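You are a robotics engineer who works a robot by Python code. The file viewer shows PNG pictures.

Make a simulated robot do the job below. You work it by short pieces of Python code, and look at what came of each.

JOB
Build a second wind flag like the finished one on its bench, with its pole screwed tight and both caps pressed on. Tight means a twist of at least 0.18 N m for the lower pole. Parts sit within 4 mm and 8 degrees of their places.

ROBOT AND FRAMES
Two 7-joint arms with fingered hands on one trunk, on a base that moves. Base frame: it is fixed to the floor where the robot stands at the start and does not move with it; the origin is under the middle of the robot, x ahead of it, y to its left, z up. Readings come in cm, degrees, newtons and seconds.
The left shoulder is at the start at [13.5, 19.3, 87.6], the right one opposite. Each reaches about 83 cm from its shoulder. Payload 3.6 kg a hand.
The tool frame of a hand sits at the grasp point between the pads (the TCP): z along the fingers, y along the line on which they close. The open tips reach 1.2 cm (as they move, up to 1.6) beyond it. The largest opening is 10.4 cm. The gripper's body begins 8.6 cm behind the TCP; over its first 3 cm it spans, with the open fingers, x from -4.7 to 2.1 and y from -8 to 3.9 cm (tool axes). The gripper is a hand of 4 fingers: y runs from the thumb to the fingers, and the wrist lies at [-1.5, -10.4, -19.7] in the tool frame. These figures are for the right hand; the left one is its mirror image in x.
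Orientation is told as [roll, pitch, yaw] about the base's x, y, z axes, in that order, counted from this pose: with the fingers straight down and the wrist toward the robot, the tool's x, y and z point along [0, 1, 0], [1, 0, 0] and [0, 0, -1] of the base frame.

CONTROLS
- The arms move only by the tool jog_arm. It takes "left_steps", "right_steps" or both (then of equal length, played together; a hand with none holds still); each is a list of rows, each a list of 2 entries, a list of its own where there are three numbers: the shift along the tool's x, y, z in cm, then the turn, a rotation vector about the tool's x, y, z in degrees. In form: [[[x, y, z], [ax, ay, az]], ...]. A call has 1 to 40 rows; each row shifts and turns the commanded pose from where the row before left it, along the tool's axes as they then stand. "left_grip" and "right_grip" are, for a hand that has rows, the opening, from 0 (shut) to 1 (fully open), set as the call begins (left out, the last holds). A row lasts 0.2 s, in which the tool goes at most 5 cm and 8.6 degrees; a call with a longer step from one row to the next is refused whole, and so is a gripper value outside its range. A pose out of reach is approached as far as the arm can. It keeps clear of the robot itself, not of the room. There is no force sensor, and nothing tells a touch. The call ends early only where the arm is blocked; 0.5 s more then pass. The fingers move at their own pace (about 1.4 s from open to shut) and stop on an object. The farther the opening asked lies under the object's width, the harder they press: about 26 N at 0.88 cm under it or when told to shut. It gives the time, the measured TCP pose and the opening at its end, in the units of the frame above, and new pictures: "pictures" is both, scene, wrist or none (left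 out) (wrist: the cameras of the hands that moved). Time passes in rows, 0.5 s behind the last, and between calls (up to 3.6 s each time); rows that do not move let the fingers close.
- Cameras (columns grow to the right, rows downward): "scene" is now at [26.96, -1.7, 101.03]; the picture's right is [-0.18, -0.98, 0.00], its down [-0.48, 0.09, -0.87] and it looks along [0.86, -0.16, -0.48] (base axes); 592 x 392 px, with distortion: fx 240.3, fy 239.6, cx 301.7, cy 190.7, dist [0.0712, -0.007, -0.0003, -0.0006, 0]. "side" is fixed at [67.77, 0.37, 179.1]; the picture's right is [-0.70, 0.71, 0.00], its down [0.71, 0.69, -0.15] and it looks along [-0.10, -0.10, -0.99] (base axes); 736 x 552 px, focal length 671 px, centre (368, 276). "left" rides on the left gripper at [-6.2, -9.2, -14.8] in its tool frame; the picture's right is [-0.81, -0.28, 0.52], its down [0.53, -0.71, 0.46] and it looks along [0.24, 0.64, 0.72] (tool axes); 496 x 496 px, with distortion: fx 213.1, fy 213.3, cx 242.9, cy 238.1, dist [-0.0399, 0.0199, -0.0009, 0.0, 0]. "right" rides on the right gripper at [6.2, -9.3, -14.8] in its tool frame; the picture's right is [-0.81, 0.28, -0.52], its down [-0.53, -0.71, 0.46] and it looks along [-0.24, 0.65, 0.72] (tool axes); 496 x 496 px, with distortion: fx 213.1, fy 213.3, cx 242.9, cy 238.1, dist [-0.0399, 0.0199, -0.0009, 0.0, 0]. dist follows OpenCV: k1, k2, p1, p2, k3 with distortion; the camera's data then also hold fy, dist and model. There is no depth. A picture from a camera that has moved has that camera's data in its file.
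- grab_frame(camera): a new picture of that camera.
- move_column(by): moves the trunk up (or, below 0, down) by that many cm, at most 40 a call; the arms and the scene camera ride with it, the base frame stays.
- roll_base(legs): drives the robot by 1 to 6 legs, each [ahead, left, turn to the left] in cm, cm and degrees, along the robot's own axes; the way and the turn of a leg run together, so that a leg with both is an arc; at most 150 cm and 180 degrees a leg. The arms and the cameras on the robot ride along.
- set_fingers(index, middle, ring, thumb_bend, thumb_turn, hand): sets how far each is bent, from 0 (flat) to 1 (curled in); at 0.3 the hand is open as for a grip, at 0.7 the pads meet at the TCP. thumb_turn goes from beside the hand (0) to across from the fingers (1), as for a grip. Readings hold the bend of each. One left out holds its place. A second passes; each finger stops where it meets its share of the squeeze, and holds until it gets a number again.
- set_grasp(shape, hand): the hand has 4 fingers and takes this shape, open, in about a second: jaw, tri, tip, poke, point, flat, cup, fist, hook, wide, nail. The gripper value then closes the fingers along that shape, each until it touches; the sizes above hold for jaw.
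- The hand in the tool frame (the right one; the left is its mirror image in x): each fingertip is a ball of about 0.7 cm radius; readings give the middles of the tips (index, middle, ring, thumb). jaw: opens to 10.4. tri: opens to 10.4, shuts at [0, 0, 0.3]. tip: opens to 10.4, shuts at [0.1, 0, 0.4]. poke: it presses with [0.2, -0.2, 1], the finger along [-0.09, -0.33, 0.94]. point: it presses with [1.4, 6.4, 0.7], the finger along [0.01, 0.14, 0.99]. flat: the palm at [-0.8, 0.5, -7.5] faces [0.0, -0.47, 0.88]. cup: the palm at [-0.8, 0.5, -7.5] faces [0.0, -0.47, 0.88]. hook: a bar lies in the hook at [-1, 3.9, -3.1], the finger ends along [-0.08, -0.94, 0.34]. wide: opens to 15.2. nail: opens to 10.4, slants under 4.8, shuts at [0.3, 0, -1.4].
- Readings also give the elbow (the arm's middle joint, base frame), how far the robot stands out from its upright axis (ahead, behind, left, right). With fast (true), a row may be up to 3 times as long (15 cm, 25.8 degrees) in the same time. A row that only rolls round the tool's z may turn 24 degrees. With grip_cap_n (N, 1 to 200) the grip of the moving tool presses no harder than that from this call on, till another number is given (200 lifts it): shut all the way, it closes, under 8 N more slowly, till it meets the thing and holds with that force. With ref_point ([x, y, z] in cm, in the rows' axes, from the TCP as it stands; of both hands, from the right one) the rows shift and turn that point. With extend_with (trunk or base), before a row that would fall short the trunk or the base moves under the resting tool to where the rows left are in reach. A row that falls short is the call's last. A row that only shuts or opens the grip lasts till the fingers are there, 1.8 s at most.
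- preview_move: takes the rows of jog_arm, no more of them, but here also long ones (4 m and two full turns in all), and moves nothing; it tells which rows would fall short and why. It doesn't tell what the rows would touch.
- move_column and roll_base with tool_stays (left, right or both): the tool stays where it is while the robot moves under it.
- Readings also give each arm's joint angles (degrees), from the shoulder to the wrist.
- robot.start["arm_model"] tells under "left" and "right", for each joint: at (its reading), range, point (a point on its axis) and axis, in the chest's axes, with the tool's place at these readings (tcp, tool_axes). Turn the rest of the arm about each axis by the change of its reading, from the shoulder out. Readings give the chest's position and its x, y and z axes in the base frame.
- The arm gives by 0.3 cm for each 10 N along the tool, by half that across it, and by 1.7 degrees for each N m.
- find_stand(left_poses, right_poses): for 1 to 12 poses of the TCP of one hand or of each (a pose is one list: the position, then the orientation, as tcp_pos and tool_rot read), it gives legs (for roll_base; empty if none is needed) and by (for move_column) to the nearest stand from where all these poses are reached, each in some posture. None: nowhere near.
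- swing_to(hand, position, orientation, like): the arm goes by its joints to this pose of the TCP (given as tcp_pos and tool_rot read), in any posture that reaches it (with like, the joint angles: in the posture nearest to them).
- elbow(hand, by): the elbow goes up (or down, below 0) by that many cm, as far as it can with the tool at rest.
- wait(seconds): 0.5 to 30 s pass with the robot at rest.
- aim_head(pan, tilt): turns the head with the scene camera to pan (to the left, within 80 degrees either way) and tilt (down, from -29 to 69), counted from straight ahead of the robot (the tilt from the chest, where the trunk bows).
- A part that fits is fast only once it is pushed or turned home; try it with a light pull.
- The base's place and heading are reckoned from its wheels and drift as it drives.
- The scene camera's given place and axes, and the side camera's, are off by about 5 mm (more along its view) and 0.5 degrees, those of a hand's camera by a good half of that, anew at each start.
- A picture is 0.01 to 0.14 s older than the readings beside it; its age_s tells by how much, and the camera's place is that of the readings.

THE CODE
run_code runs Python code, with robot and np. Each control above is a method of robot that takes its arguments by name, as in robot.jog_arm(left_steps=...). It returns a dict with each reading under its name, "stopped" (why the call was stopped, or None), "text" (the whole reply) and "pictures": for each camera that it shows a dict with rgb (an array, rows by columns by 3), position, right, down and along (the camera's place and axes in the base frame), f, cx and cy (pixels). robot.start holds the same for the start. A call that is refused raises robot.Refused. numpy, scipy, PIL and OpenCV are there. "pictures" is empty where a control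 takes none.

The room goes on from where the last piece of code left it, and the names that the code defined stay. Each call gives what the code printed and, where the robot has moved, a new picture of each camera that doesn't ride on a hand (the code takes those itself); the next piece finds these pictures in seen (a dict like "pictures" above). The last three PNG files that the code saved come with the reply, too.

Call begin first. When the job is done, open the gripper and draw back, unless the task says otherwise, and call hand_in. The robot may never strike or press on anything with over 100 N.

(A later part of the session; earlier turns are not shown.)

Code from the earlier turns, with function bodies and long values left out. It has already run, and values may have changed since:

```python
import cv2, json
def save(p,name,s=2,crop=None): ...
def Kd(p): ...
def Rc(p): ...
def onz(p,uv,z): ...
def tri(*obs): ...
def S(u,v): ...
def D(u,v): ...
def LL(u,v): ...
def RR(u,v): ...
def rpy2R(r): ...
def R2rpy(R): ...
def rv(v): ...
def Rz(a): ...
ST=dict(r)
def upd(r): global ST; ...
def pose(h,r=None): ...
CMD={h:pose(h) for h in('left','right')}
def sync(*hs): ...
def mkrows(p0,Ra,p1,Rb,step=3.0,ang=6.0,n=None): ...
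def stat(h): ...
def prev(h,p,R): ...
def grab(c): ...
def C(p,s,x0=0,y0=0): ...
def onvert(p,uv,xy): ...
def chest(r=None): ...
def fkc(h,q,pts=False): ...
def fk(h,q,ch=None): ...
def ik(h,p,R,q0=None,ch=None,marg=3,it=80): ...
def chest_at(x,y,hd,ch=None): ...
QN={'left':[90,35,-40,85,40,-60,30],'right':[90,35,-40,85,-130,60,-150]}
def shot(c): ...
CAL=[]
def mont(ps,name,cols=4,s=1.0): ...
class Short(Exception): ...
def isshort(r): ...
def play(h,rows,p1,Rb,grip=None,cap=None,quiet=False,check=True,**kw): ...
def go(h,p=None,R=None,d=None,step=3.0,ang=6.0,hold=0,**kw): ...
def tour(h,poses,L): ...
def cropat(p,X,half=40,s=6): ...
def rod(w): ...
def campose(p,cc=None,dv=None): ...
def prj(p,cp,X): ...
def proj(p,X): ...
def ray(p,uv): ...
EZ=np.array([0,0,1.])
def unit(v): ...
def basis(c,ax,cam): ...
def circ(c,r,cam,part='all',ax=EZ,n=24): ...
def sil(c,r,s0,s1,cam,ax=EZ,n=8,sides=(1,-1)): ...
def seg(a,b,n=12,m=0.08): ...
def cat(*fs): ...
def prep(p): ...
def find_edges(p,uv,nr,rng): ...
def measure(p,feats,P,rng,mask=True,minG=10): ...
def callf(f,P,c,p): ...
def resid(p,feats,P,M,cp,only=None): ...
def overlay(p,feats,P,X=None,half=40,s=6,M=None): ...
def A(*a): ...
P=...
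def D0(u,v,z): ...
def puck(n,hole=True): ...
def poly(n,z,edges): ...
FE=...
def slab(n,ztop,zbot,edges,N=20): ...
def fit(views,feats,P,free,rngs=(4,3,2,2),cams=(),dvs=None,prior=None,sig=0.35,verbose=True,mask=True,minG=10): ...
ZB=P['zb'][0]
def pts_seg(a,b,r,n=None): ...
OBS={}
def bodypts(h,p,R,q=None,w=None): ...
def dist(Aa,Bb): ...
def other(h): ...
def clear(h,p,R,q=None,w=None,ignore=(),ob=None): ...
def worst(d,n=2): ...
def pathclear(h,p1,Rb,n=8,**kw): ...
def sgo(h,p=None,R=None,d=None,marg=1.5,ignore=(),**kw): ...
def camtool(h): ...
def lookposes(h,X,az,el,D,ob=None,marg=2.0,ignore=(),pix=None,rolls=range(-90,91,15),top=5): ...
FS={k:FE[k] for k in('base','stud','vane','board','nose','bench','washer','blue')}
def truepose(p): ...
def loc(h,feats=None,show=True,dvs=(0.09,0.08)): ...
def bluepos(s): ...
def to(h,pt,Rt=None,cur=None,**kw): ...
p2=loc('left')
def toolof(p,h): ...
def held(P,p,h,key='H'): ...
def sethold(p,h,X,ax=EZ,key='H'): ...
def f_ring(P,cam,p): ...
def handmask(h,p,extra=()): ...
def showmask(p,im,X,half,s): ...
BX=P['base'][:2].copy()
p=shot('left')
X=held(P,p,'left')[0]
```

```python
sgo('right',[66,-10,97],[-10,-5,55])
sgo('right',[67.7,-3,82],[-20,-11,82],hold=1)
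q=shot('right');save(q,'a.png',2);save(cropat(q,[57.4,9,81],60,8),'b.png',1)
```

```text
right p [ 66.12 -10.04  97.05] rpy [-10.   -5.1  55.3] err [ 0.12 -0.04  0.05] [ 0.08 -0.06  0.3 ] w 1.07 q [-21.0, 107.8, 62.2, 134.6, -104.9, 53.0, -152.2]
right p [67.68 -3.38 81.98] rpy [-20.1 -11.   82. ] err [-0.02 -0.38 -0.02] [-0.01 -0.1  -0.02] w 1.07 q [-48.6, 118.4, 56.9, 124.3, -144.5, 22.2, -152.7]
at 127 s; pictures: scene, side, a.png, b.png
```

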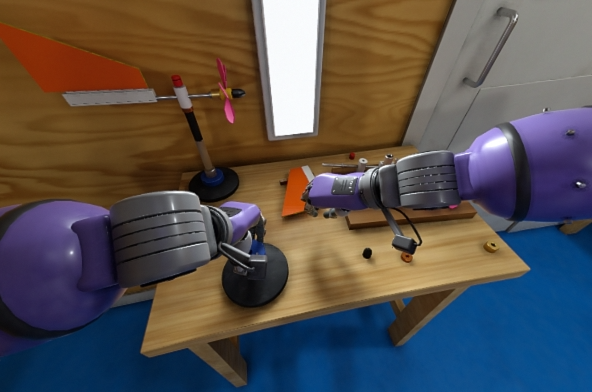

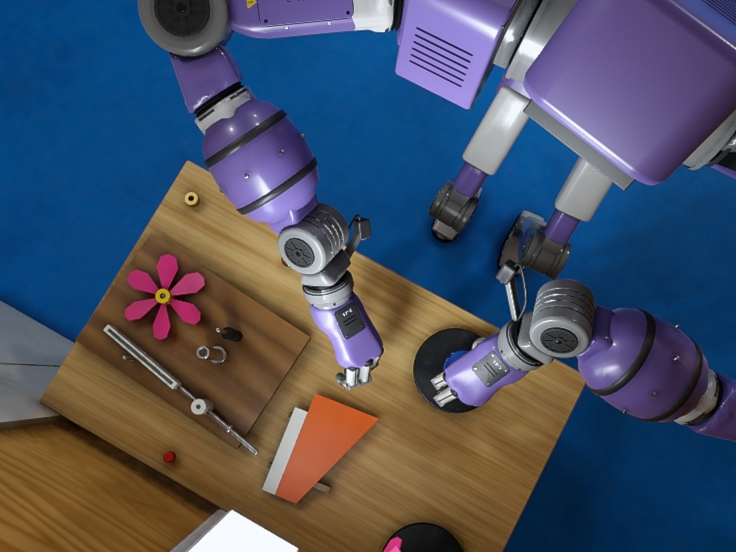

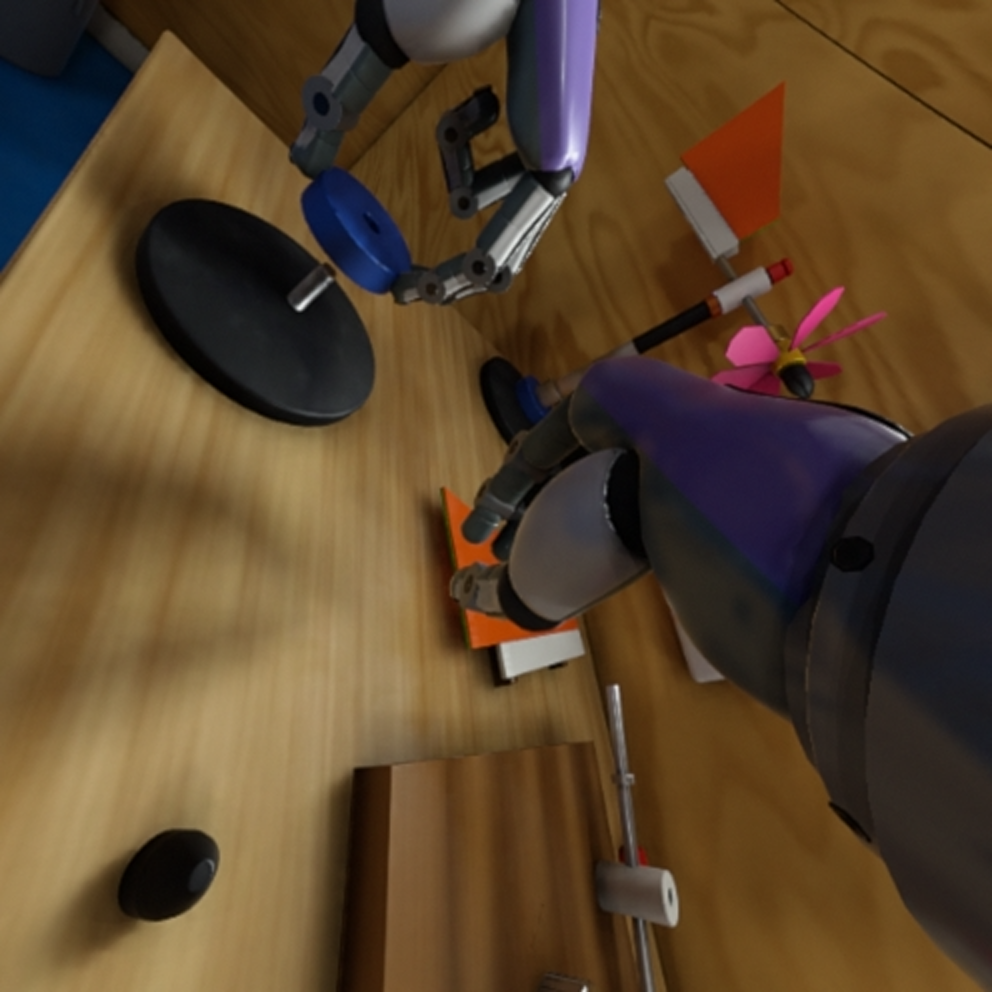

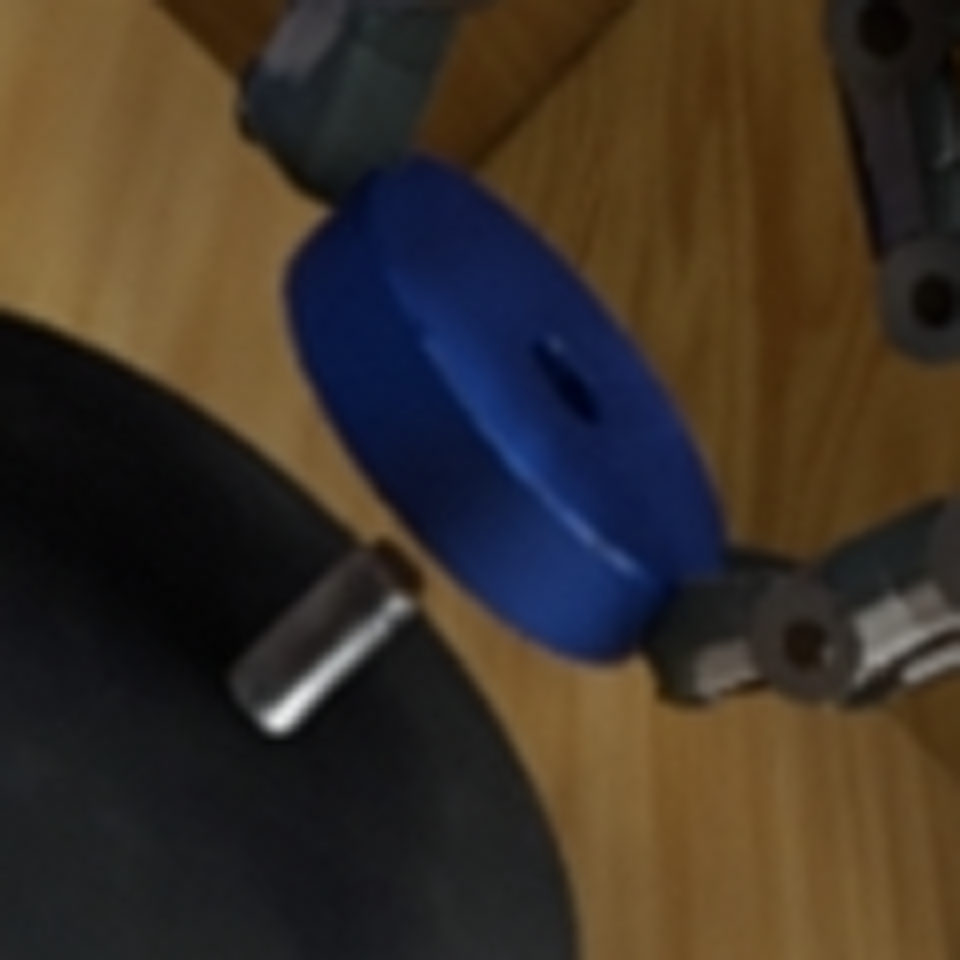

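```python
def look2(h,static,verbose=False,rngs=(3,2,1.5)):
    vs=[]
    for c in(h,other(h)):
        p=shot(c);p['mask']=handmask(c,p)
        try: fit([p],static,P,[],rngs=rngs,dvs=(0.09,0.08),verbose=verbose)
        except ValueError: p['dv']=np.zeros(6)
        vs.append(p)
    vs[1]['tp_'+h]=truepose(vs[0]);print('dv',vs[0]['dv'],vs[1]['dv'])
    return vs
def tilt(ax): return np.degrees(np.arctan2(ax[:2],ax[2]))
SB={k:FS[k] for k in('base','board','bench','nose')}
vs=look2('left',SB)
def f_ring(P,cam,p):
    c,ax=held(P,p,'left');v=P['blue']
    return cat(circ(c+ax*v[3],v[2],cam,'far',ax,60),circ(c,v[2],cam,'near',ax,40),circ(c+ax*v[3],v[4],cam,'all',ax,16))
print(fit(vs,{'r':f_ring},P,['H'],rngs=(4,3,2,1.5),prior={'H':[.3,.3,.3,5,5]}));c,ax=held(P,vs[0],'left');print(P['H'],c,tilt(ax),BX)
mont([overlay(v,{'r':f_ring,'b':FE['base'],'s':FE['stud']},P,c,60,6) for v in vs],'a.png')
```

```text
dv [ 0.02 -0.03  0.    0.01  0.04 -0.03] [ 0.02  0.12 -0.03  0.04  0.02 -0.05]
rng 1.5 n 95 med|r| 0.185 frac>1px 0.01
({('H', 0): 0.012, ('H', 1): 0.01, ('H', 2): 0.008, ('H', 3): 0.273, ('H', 4): 0.191}, array([], dtype=float64))
[ 0.09 -0.1   1.31 -0.02 -1.32] [57.26  9.13 81.18] [0.49 1.7 ] [57.41  8.98]
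at 127 s; pictures: a.png
```

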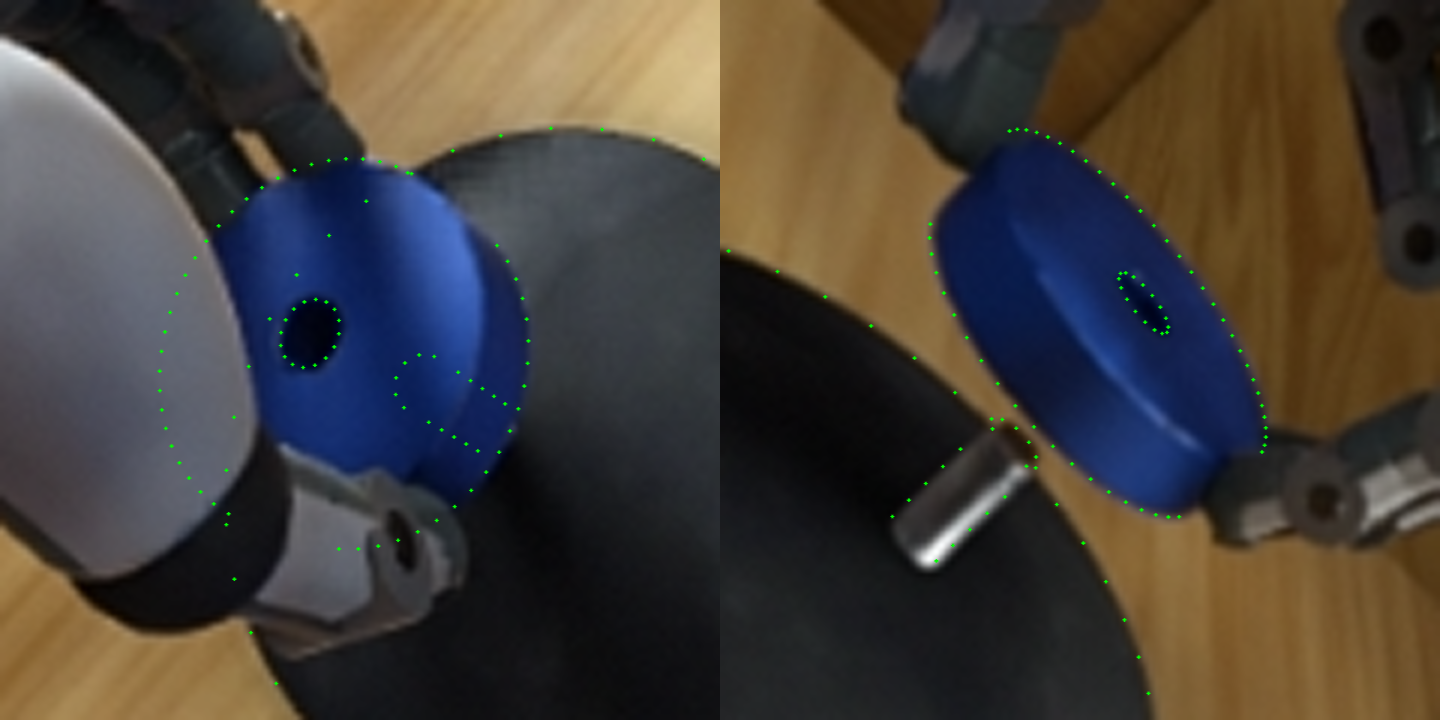

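```python
def align_rot(a,b):
    v=np.cross(a,b);s=np.linalg.norm(v)
    return np.eye(3) if s<1e-9 else rod(v/s*np.degrees(np.arctan2(s,a@b)))
def place(h,c,ax,ct,axt=EZ,**kw):
    Q=np.eye(3) if axt is None else align_rot(ax,axt);p0,Ra=CMD[h];pc=pose(h)[0]
    pn=A(*ct)+Q@(pc-c)
    return go(h,p0+pn-pc,Q@Ra,**kw)
ZS=ZB+P['stud'][1]
def ringlook():
    global vs,c,ax
    vs=look2('left',SB);fit(vs,{'r':f_ring},P,['H'],rngs=(3,2,1.5),prior={'H':[.3,.3,.3,5,5]});c,ax=held(P,vs[0],'left');print('H',P['H'],'off',c-A(*BX,ZS),'tilt',tilt(ax))
place('left',c,ax,[*BX,ZS+0.4],step=0.6,hold=1);ringlook()
place('left',c,ax,[*BX,ZS+0.25],step=0.6,hold=1);ringlook()
mont([overlay(v,{'r':f_ring,'b':FE['base'],'s':FE['stud']},P,c,60,6) for v in vs],'a.png')
```

```text
left p [57.65  8.77 81.09] rpy [ 1.6 -0.6 -4.8] err [ 0.09 -0.02  0.07] [-0.16 -0.25  0.2 ] w 4.63 q [94.0, 35.7, -80.0, 130.6, 32.0, -86.3, 67.1]
dv [-0.04 -0.04  0.02 -0.03  0.03  0.04] [ 0.03  0.11 -0.03  0.06  0.   -0.04]
rng 1.5 n 93 med|r| 0.129 frac>1px 0.01
H [ 0.25 -0.07  1.52 -0.61 -0.46] off [0.16 0.04 0.3 ] tilt [-1.02 -0.6 ]
left p [57.58  8.76 80.91] rpy [ 1.4  0.4 -4.9] err [ 0.15 -0.   -0.06] [ 0.33 -0.25  0.1 ] w 4.57 q [94.1, 35.3, -79.8, 130.1, 33.2, -86.5, 66.9]
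dv [-0.06 -0.    0.12  0.   -0.05 -0.02] [ 0.03  0.12 -0.03  0.05  0.02 -0.05]
rng 1.5 n 89 med|r| 0.127 frac>1px 0.01
H [ 0.1  -0.1   1.52 -0.48 -0.45] off [ 0.02 -0.07  0.21] tilt [ 0.04 -0.53]
at 128 s; pictures: scene, side, a.png
```

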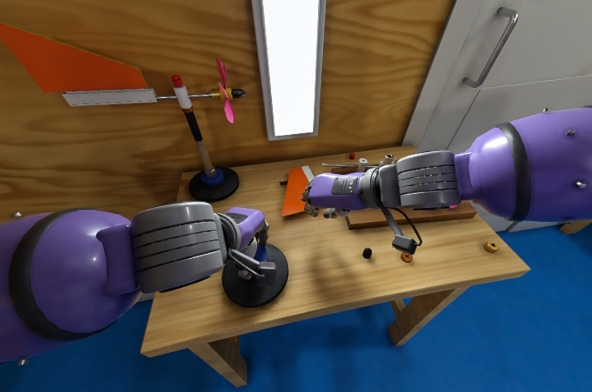

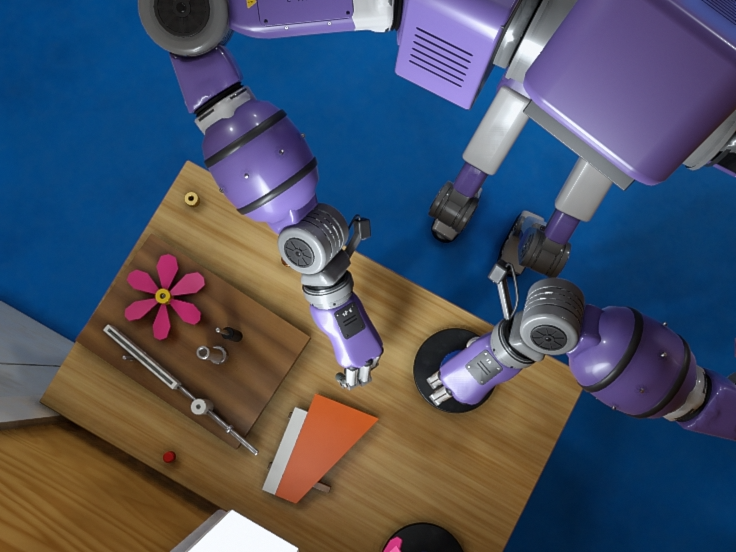

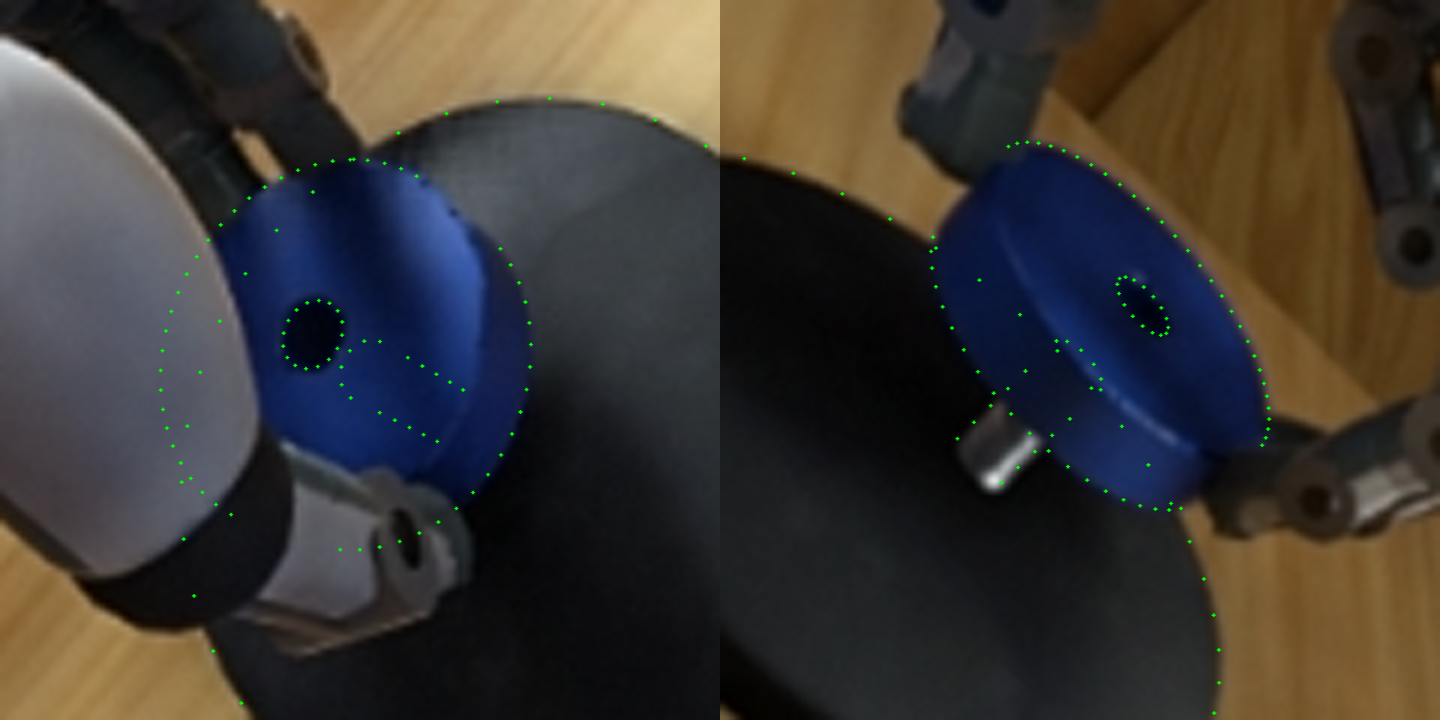

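```python
go('left',d=[0,0.05,-0.8],step=0.2,hold=1);ringlook()
mont([overlay(v,{'r':f_ring,'b':FE['base'],'s':FE['stud']},P,c,60,5) for v in vs],'a.png')
```

```text
left p [57.54  8.8  80.02] rpy [ 1.4  0.4 -4.9] err [ 0.11 -0.01 -0.15] [ 0.33 -0.25  0.1 ] w 4.58 q [93.2, 35.4, -80.4, 129.6, 32.0, -85.7, 66.8]
dv [-0.12  0.02  0.01  0.08  0.03 -0.  ] [ 0.03  0.11 -0.02  0.07 -0.   -0.05]
rng 1.5 n 84 med|r| 0.203 frac>1px 0.01
H [ 0.08  0.02  1.26 -0.43 -0.54] off [ 0.03 -0.05 -0.53] tilt [ 0.18 -0.53]
at 129 s; pictures: scene, side, a.png
```

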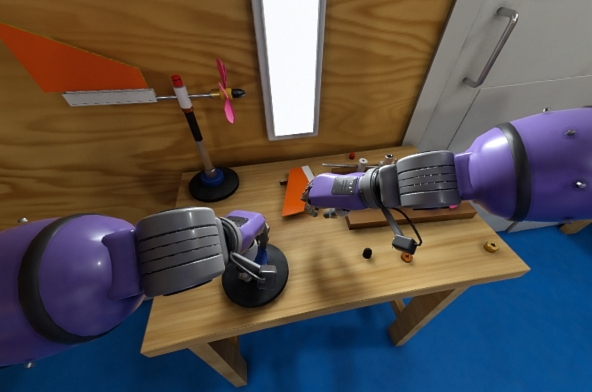

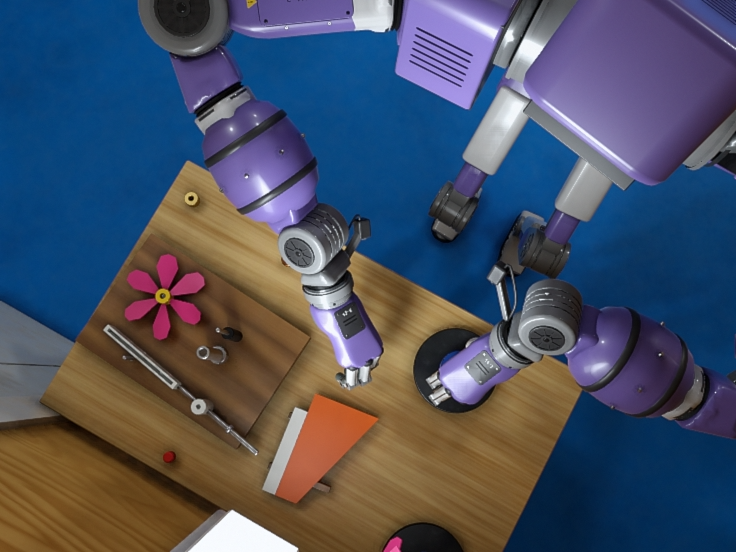

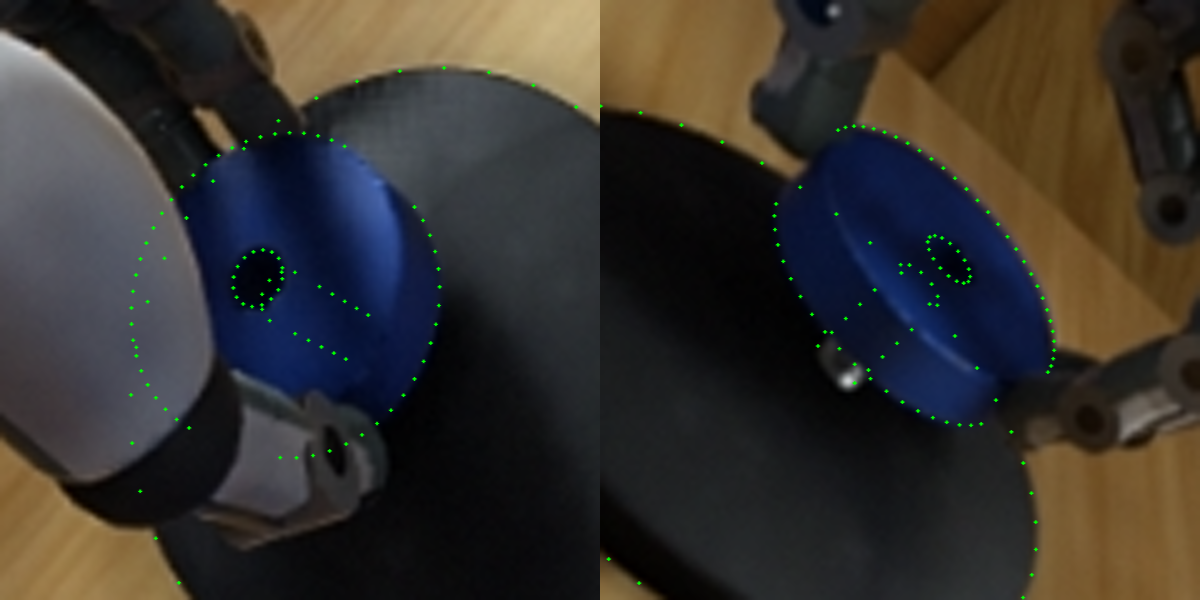

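```python
go('left',d=[0,0.03,-1.9],step=0.3,hold=1);ringlook()
go('left',d=[0,0,-0.5],step=0.2,hold=1);ringlook()
mont([overlay(v,{'r':f_ring,'b':FE['base'],'s':FE['stud']},P,c,60,5) for v in vs],'a.png')
```

```text
left p [57.69  8.77 78.26] rpy [ 1.4  0.4 -4.9] err [ 0.26 -0.07 -0.01] [ 0.33 -0.25  0.1 ] w 4.58 q [91.0, 35.7, -81.7, 128.2, 29.0, -83.5, 66.7]
dv [ 0.1   0.07 -0.05  0.08 -0.02  0.02] [ 0.03  0.12 -0.02  0.07 -0.01 -0.05]
rng 1.5 n 51 med|r| 0.477 frac>1px 0.22
H [ 0.09 -0.18  1.29  4.17 -3.52] off [ 0.19  0.01 -2.38] tilt [4.97 2.06]
left p [57.55  8.77 77.84] rpy [ 1.3  0.2 -5. ] err [ 0.12 -0.07  0.07] [ 0.21 -0.44  0.01] w 4.62 q [90.4, 35.8, -82.7, 127.7, 27.8, -82.5, 67.1]
dv [ 0.11  0.01  0.1  -0.02 -0.04  0.09] [ 0.03  0.12 -0.02  0.02 -0.01 -0.06]
rng 1.5 n 74 med|r| 0.219 frac>1px 0.09
H [ 0.2  -0.26  1.48 -0.24 -0.56] off [-0.    0.06 -2.83] tilt [ 0.11 -0.3 ]
at 132 s; pictures: scene, side, a.png
```

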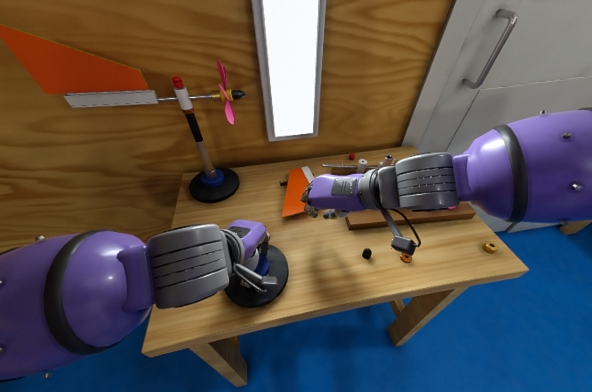

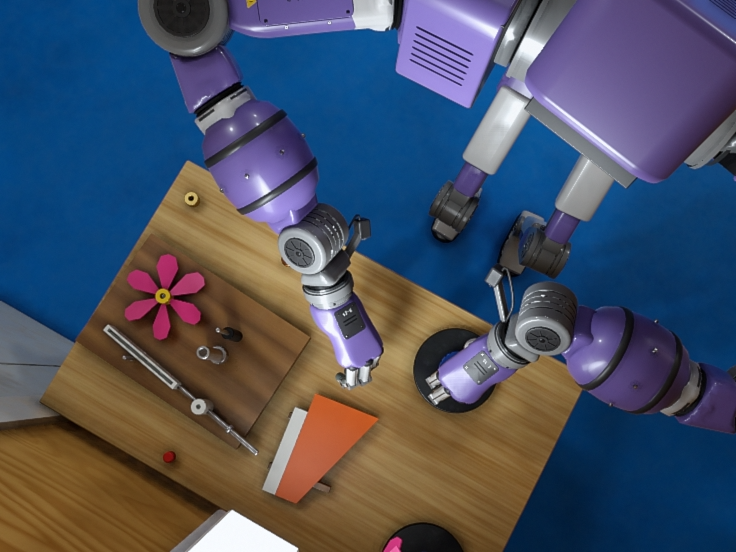

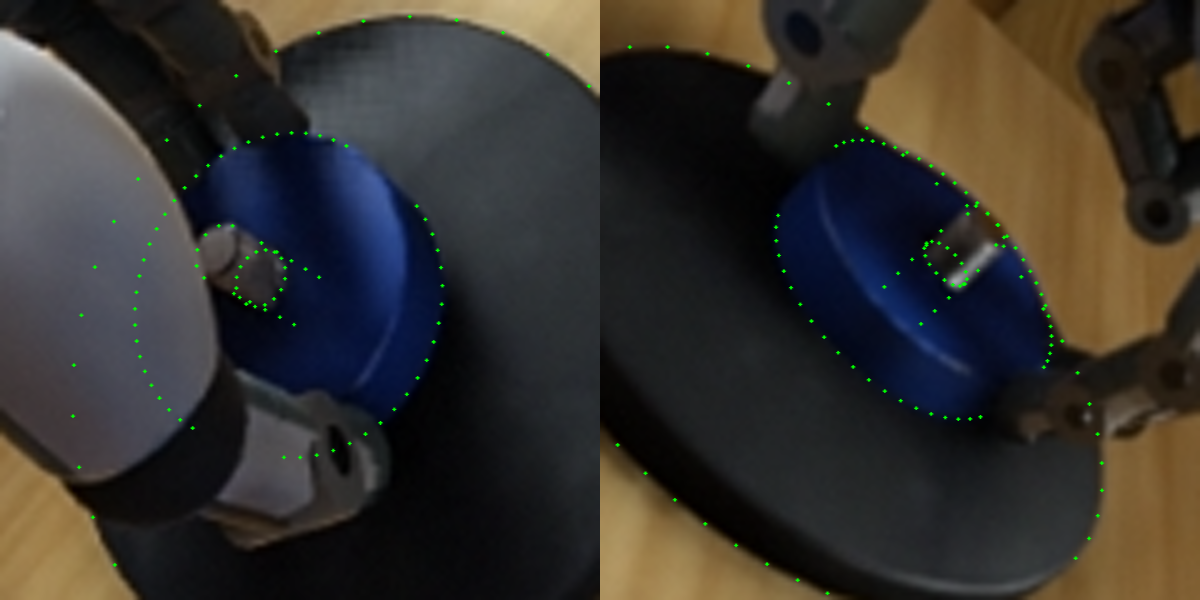

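```python
go('left',d=[0,0,-0.15],step=0.2,hold=1)
go('left',grip=0.72,hold=1)
go('left',d=[0,0,5],step=1.5)
sgo('left',[60,16,86],[0,0,-10],hold=1)
vs=look2('left',SB)
P['ring']=A(*BX,ZB+2.1)
def f_ring2(key): return lambda P,cam: cat(circ(P[key]+EZ*P['blue'][3],P['blue'][2],cam,'far',n=48),circ(P[key],P['blue'][2],cam,'near',n=40))
FE['ring']=f_ring2('ring');FE.pop('blue')
fit(vs,{'r':FE['ring']},P,['ring'],rngs=(3,2,1.5));print(P['ring'],P['ring'][2]-ZB)
fit(vs,{'r':FE['base']},P,[('base',(0,1))],rngs=(2,1.5));print(P['base'],BX)
P['fring']=A(79.6,25.2,ZB+2.1)
fv=[CAL[i] for i in(0,4,9,10,11,14,15,17,20)]
fit(fv,{'r':f_ring2('fring')},P,['fring'],rngs=(4,3,2,1.5));print(P['fring'],P['fring'][2]-ZB)
mont([overlay(v,{'r':FE['ring'],'b':FE['base']},P,P['ring'],60,4) for v in vs]+[overlay(v,{'r':f_ring2('fring')},P,P['fring'],40,6) for v in(CAL[9],CAL[14])],'a.png',4)
```

```text
left p [57.58  8.8  77.8 ] rpy [ 1.2  0.5 -5.1] err [ 0.15 -0.04  0.18] [ 0.14 -0.13 -0.09] w 4.61 q [90.5, 36.0, -82.5, 127.4, 28.4, -82.0, 66.7]
left p [57.49  9.05 77.52] rpy [ 1.1  0.5 -5.1] err [ 0.06  0.21 -0.1 ] [ 0.04 -0.12 -0.09] w 7.61 q [90.1, 36.1, -82.8, 127.3, 27.9, -81.7, 66.7]
left p [57.66  8.8  82.57] rpy [ 1.1  0.5 -5.1] err [ 0.23 -0.04 -0.05] [ 0.04 -0.12 -0.09] w 7.61 q [95.8, 35.5, -78.6, 130.7, 36.0, -87.3, 66.7]
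left p [60.03 16.16 85.97] rpy [ 0.2  0.1 -9.9] err [ 0.03  0.16 -0.03] [0.21 0.06 0.1 ] w 7.61 q [98.9, 48.3, -71.6, 126.8, 49.7, -74.8, 49.7]
dv [ 0.01  0.07 -0.06  0.09 -0.04 -0.08] [ 0.02  0.12 -0.02  0.05  0.01 -0.06]
rng 1.5 n 75 med|r| 0.163 frac>1px 0.05
[57.4   9.04 76.48] 2.1923411560210297
rng 1.5 n 94 med|r| 0.187 frac>1px 0.00
[57.44  8.99  6.46  1.22  0.11] [57.41  8.98]
rng 1.5 n 82 med|r| 0.512 frac>1px 0.09
[79.74 25.16 76.99] 2.7080678639411104
at 137 s; pictures: scene, side, a.png
```

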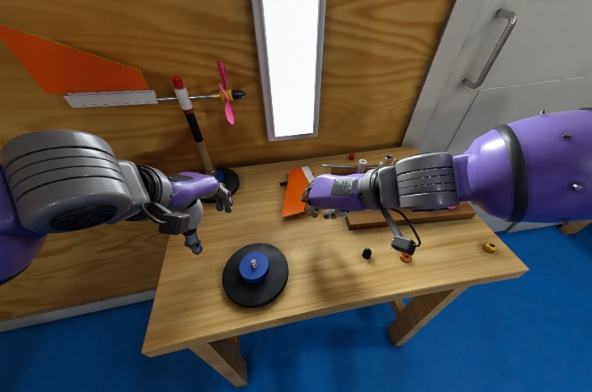

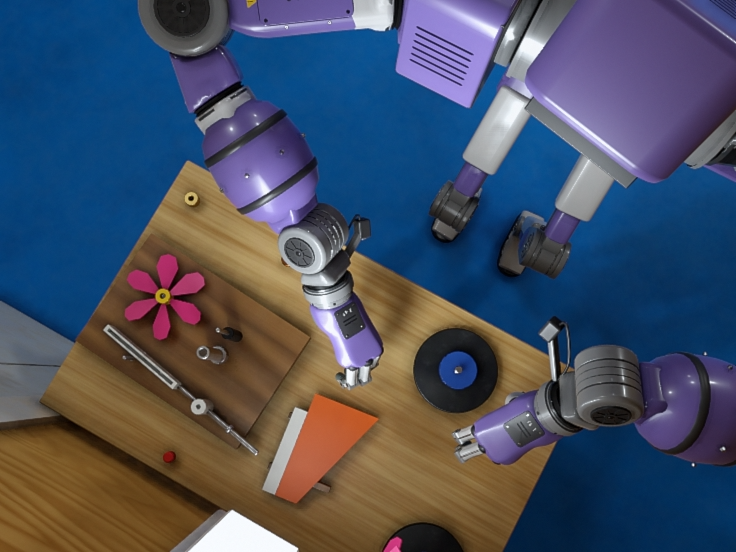

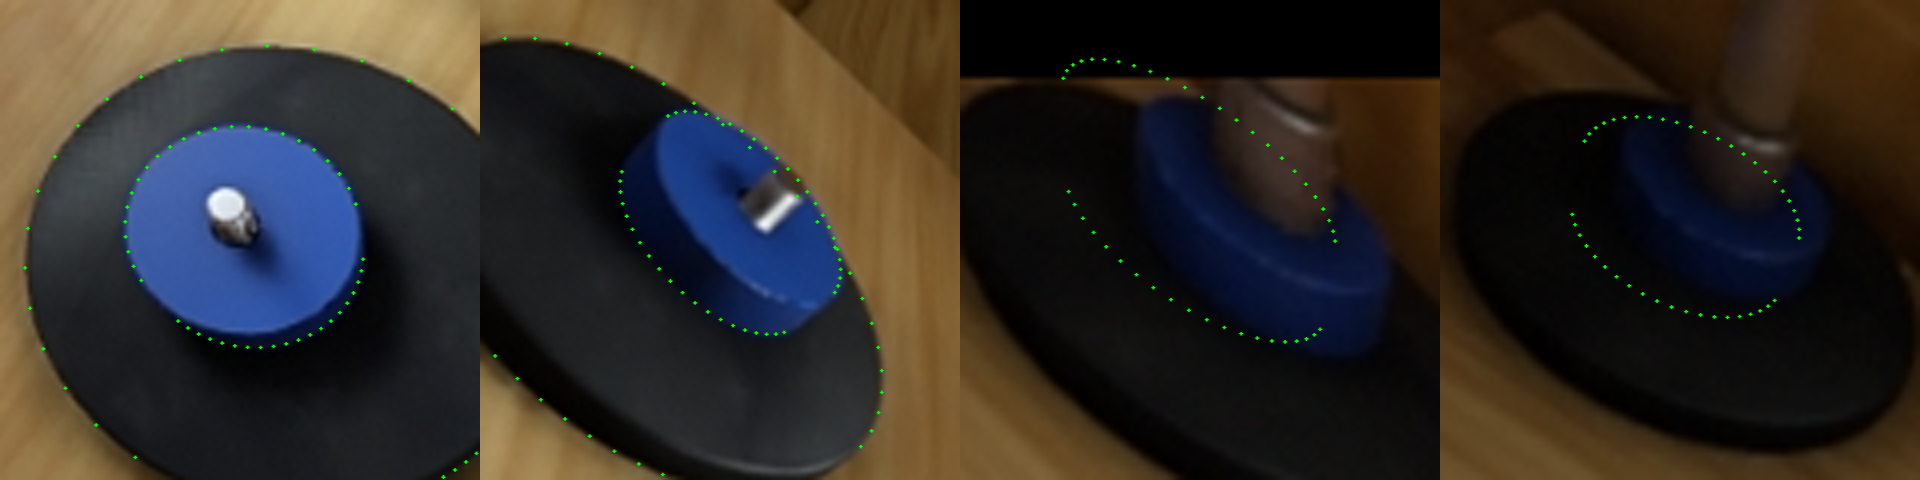

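```python
def blob(p,X,cond,half=25):
    u,v=proj(p,X);im=p['rgb'].astype(float);m=cond(im[...,0],im[...,1],im[...,2]);vv,uu=np.mgrid[:m.shape[0],:m.shape[1]]
    m=m&(np.hypot(uu-u,vv-v)<half);n,lab,stt,cen=cv2.connectedComponentsWithStats(m.astype(np.uint8))
    if n<2: return None
    return tuple(cen[1+stt[1:,4].argmax()])
isred=lambda r,g,b:(r>3.5*g)&(r>3*b)&(r>40)&(g<1.5*b+8)
obs=[(CAL[i],blob(CAL[i],[80.3,24.6,102.4],isred)) for i in(10,11,12,17,18,20,26)]
obs=[o for o in obs if o[1]];Xr,e=tri(*obs);print(Xr,e)
P['fring']=A(*Xr[:2],ZB+2.2);fit(fv,{'r':f_ring2('fring')},P,['fring'],rngs=(4,3,2,1.5));print(P['fring'],P['fring'][2]-ZB)
FX=P['fring'][:2].copy()
def ruler(p,xy,z0,z1,s=8,W=4,ax=EZ):
    """picture resampled on the plane through a vertical axis, facing the camera"""
    cp=campose(p);u,w,D=basis(A(*xy,z0),ax,cp[0]);zs=np.arange(z1,z0,-1/s/5);ys=np.arange(-W,W,1/s/5)
    X=A(*xy,0)+zs[:,None,None]*ax+ys[None,:,None]*w;uv=prj(p,cp,X.reshape(-1,3)).reshape(len(zs),len(ys),2).astype(np.float32)
    im=cv2.remap(p['rgb'],uv[...,0],uv[...,1],cv2.INTER_CUBIC)
    im=(255*(im/255.)**0.7).astype(np.uint8)
    for z in range(int(np.ceil(z0)),int(z1)+1):
        y=int((z1-z)*s*5);cv2.line(im,(0,y),(14,y),(255,255,255),1);cv2.putText(im,str(z),(16,y+5),0,0.45,(255,255,255),1)
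    cv2.line(im,(len(ys)//2,0),(len(ys)//2,8),(0,255,0),1);cv2.line(im,(len(ys)//2,len(zs)-9),(len(ys)//2,len(zs)),(0,255,0),1)
    return im
mont([ruler(p,FX,74,105) for p in(CAL[20],CAL[10],CAL[18],vs[1])],'a.png',4)
mont([ruler(CAL[i],P[k][:2],75,92,8,3) for i,k in((5,'low'),(22,'low'),(23,'low'),(22,'up'),(23,'up'),(6,'up'))],'b.png',6)
```

```text
[ 81.42  25.5  101.93] [0.05, 0.05, 0.06, 0.12, 0.08, 0.1, 0.07]
rng 1.5 n 246 med|r| 0.146 frac>1px 0.07
[81.68 25.65 76.54] 2.257457911399868
at 137 s; pictures: a.png, b.png
```

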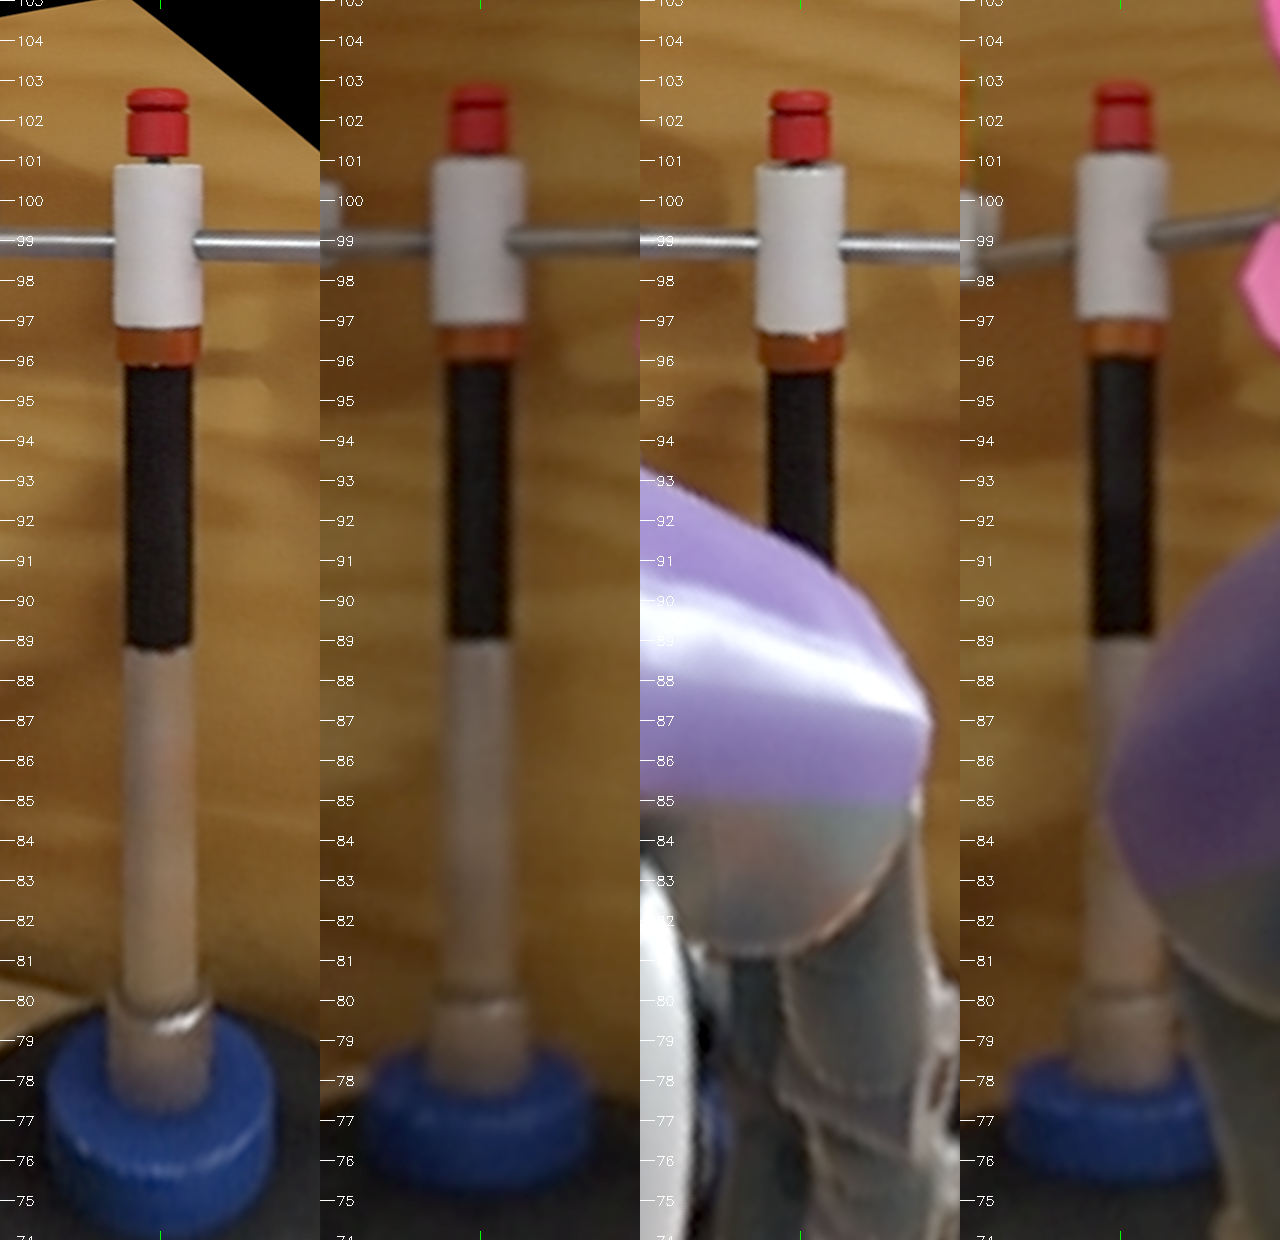

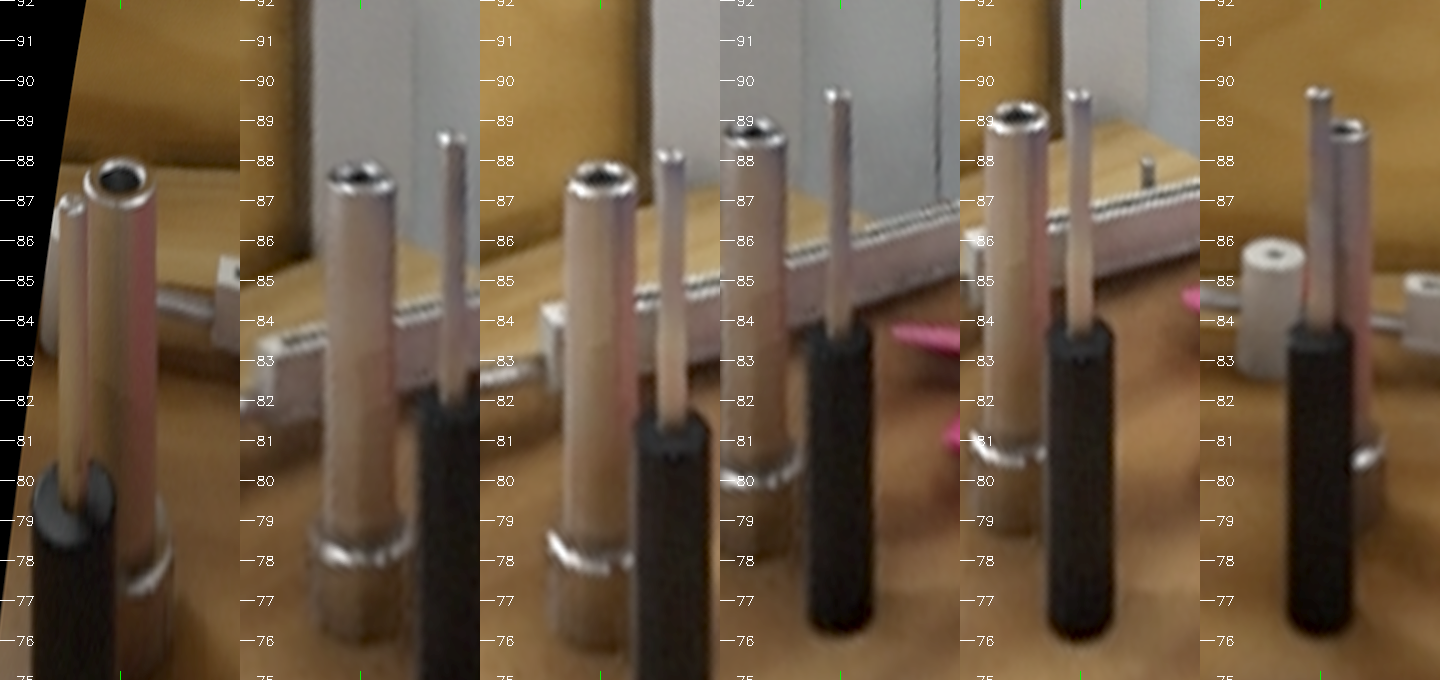

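```python
sh=OBS['fin'].copy();sh[:,:2]+=[2.0,0.5];OBS['fin']=sh
P['lowd']=A(0.88,11.0,1.25,2.0,0.55)   # tube r, length, flange r, flange h, bore r
def lowfeat(c,ax,P,cam,top=True):
    r,L,rf,hf,rb=P['lowd']
    F=[sil(c,r,hf+1.0,L-0.4,cam,ax,14),sil(c,rf,0.3,hf-0.3,cam,ax,4),circ(c,rf,cam,'near',ax,16)]
    if top: F+=[circ(c+ax*L,r,cam,'far',ax,20),circ(c+ax*L,rb,cam,'all',ax,14)]
    return cat(*F)
P['low']=A(81.23,-18.01,76.62)
FE['low']=lambda P,cam: lowfeat(P['low'],EZ,P,cam)
lv=[CAL[i] for i in(1,2,3,5,18,19,21,22,23,24)]
fit(lv,{'l':FE['low']},P,['low','lowd'],rngs=(2.5,2,1.5),prior={'low':.2,'lowd':.2});print(P['low'],P['lowd'])
mont([overlay(v,{'l':FE['low']},P,P['low']+EZ*6,55,4) for v in(CAL[2],CAL[5],CAL[23])],'a.png')
for yaw in(-75,-60,-45,45,60):
    pp=[*P['low'][:2],86.3];q,e=ik('right',pp,[0,0,yaw],QN['right']);print(yaw,e.round(2),q.round(),worst(clear('right',pp,[0,0,yaw],q,w=3.5,ignore=('low',)),3))
```

```text
rng 1.5 n 492 med|r| 0.322 frac>1px 0.12
[ 81.21 -18.01  76.65] [ 0.89 10.88  1.23  2.    0.51]
-75 0.01 [ 118.   40.  -89.   81. -122.  111.  -52.] [('up', 2.1), ('boom', 6.7), ('bench', 10.9)]
-60 0.01 [ 107.   44.  -74.   89. -135.  112.  -68.] [('up', 1.9), ('boom', 6.4), ('bench', 10.9)]
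-45 0.0 [  90.   42.  -50.   96. -152.  112.  -91.] [('up', 1.2), ('boom', 6.1), ('bench', 10.9)]
45 2.36 [ 146.   65. -128.   98.  -93.   35. -169.] [('up', 0.6), ('boom', 5.3), ('bench', 10.9)]
60 5.47 [ 156.   60. -144.  103.  -97.   24. -169.] [('up', 1.4), ('boom', 5.3), ('bench', 10.9)]
at 137 s; pictures: a.png
```

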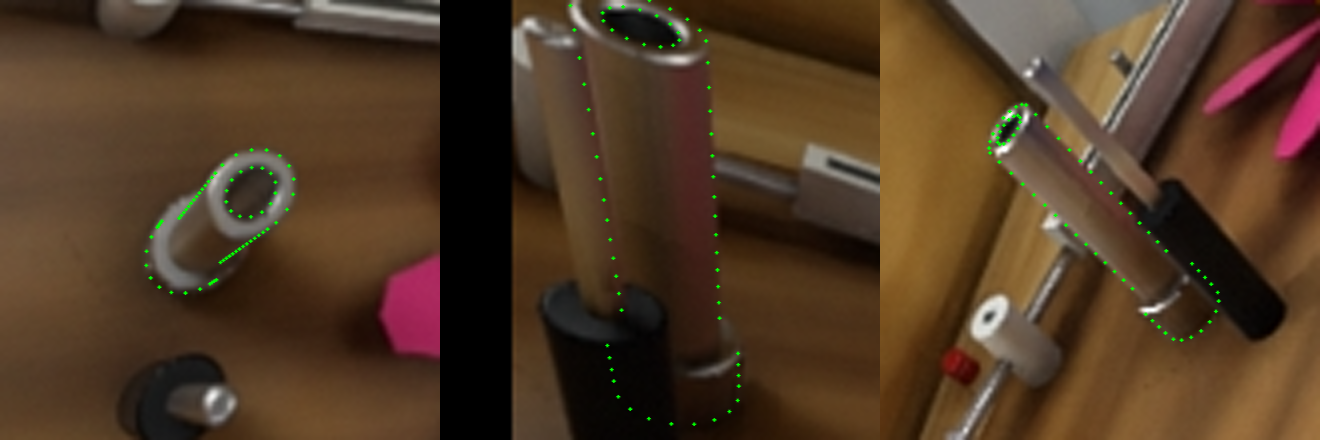

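```python
sgo('right',[68,-8,96],[-5,-5,55])
sgo('right',[70,-22,100],[0,0,10])
upd(robot.set_grasp(shape='tri',hand='right'))
go('right',grip=0.36,hold=1)
r=prev('right',[*P['low'][:2],95],[0,0,-42])
```

```text
right p [68.13 -8.15 96.18] rpy [-5.  -5.  55.2] err [ 0.13 -0.15  0.18] [-0.  -0.   0.2] w 1.07 q [-19.3, 112.8, 57.1, 127.4, -98.7, 45.9, -154.9]
right p [ 69.66 -22.13 100.18] rpy [ 0.2 -0.1 10. ] err [-0.34 -0.13  0.18] [ 0.21 -0.06  0.  ] w 1.07 q [-5.2, 98.7, 55.5, 127.0, -102.9, 76.0, -127.2]
right p [ 69.65 -22.12 100.15] rpy [ 0.1 -0.1 10.1] err [-0.35 -0.12  0.15] [ 0.12 -0.08  0.1 ] w 3.58 q [-5.3, 98.8, 55.5, 127.1, -103.0, 76.0, -127.2]
every row is in reach
right fingertips at the last pose, as now bent (base frame): [[83.7, -19.1, 94.8], [82.4, -20.4, 94.8], [79.0, -19.5, 100.8], [79.2, -16.3, 94.9]]
at 143 s; pictures: scene, side
```

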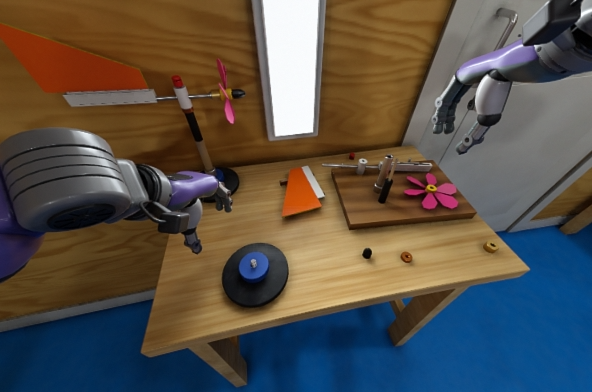

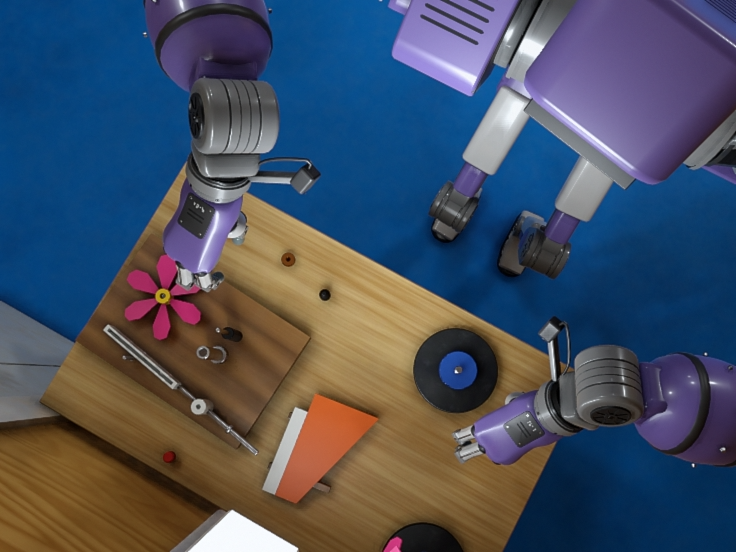

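```python
sgo('right',[*P['low'][:2],95],[0,0,-42])
sgo('right',[*P['low'][:2],91],hold=1,marg=0.5,step=1.5)
SBd={k:FE[k] for k in('board','bench','hub','prop','red','brass','washer','vane','up','nose')}
p=shot('right');p['mask']=handmask('right',p);fit([p],SBd,P,[],rngs=(3,2,1.5),dvs=(0.09,0.08));print(p['dv'],truepose(p)[0])
save(overlay(p,{**SBd,'l':FE['low']},P,s=2),'a.png',1)
```

```text
right p [ 81.28 -18.08  94.97] rpy [  0.3  -0.2 -41.7] err [ 0.07 -0.07 -0.03] [ 0.09 -0.35  0.3 ] w 3.64 q [-26.6, 134.3, 55.0, 97.2, -106.8, 85.5, -72.8]
right p [ 81.05 -17.92  91.22] rpy [  0.2  -0.2 -41.9] err [-0.16  0.09  0.22] [ 0.02 -0.28  0.1 ] w 3.64 q [-31.2, 134.2, 54.3, 98.1, -110.2, 83.1, -69.0]
rng 1.5 n 184 med|r| 0.205 frac>1px 0.07
[-0.02 -0.01 -0.04 -0.06 -0.11  0.05] [ 81.03 -17.93  91.18]
at 147 s; pictures: scene, side, a.png
```

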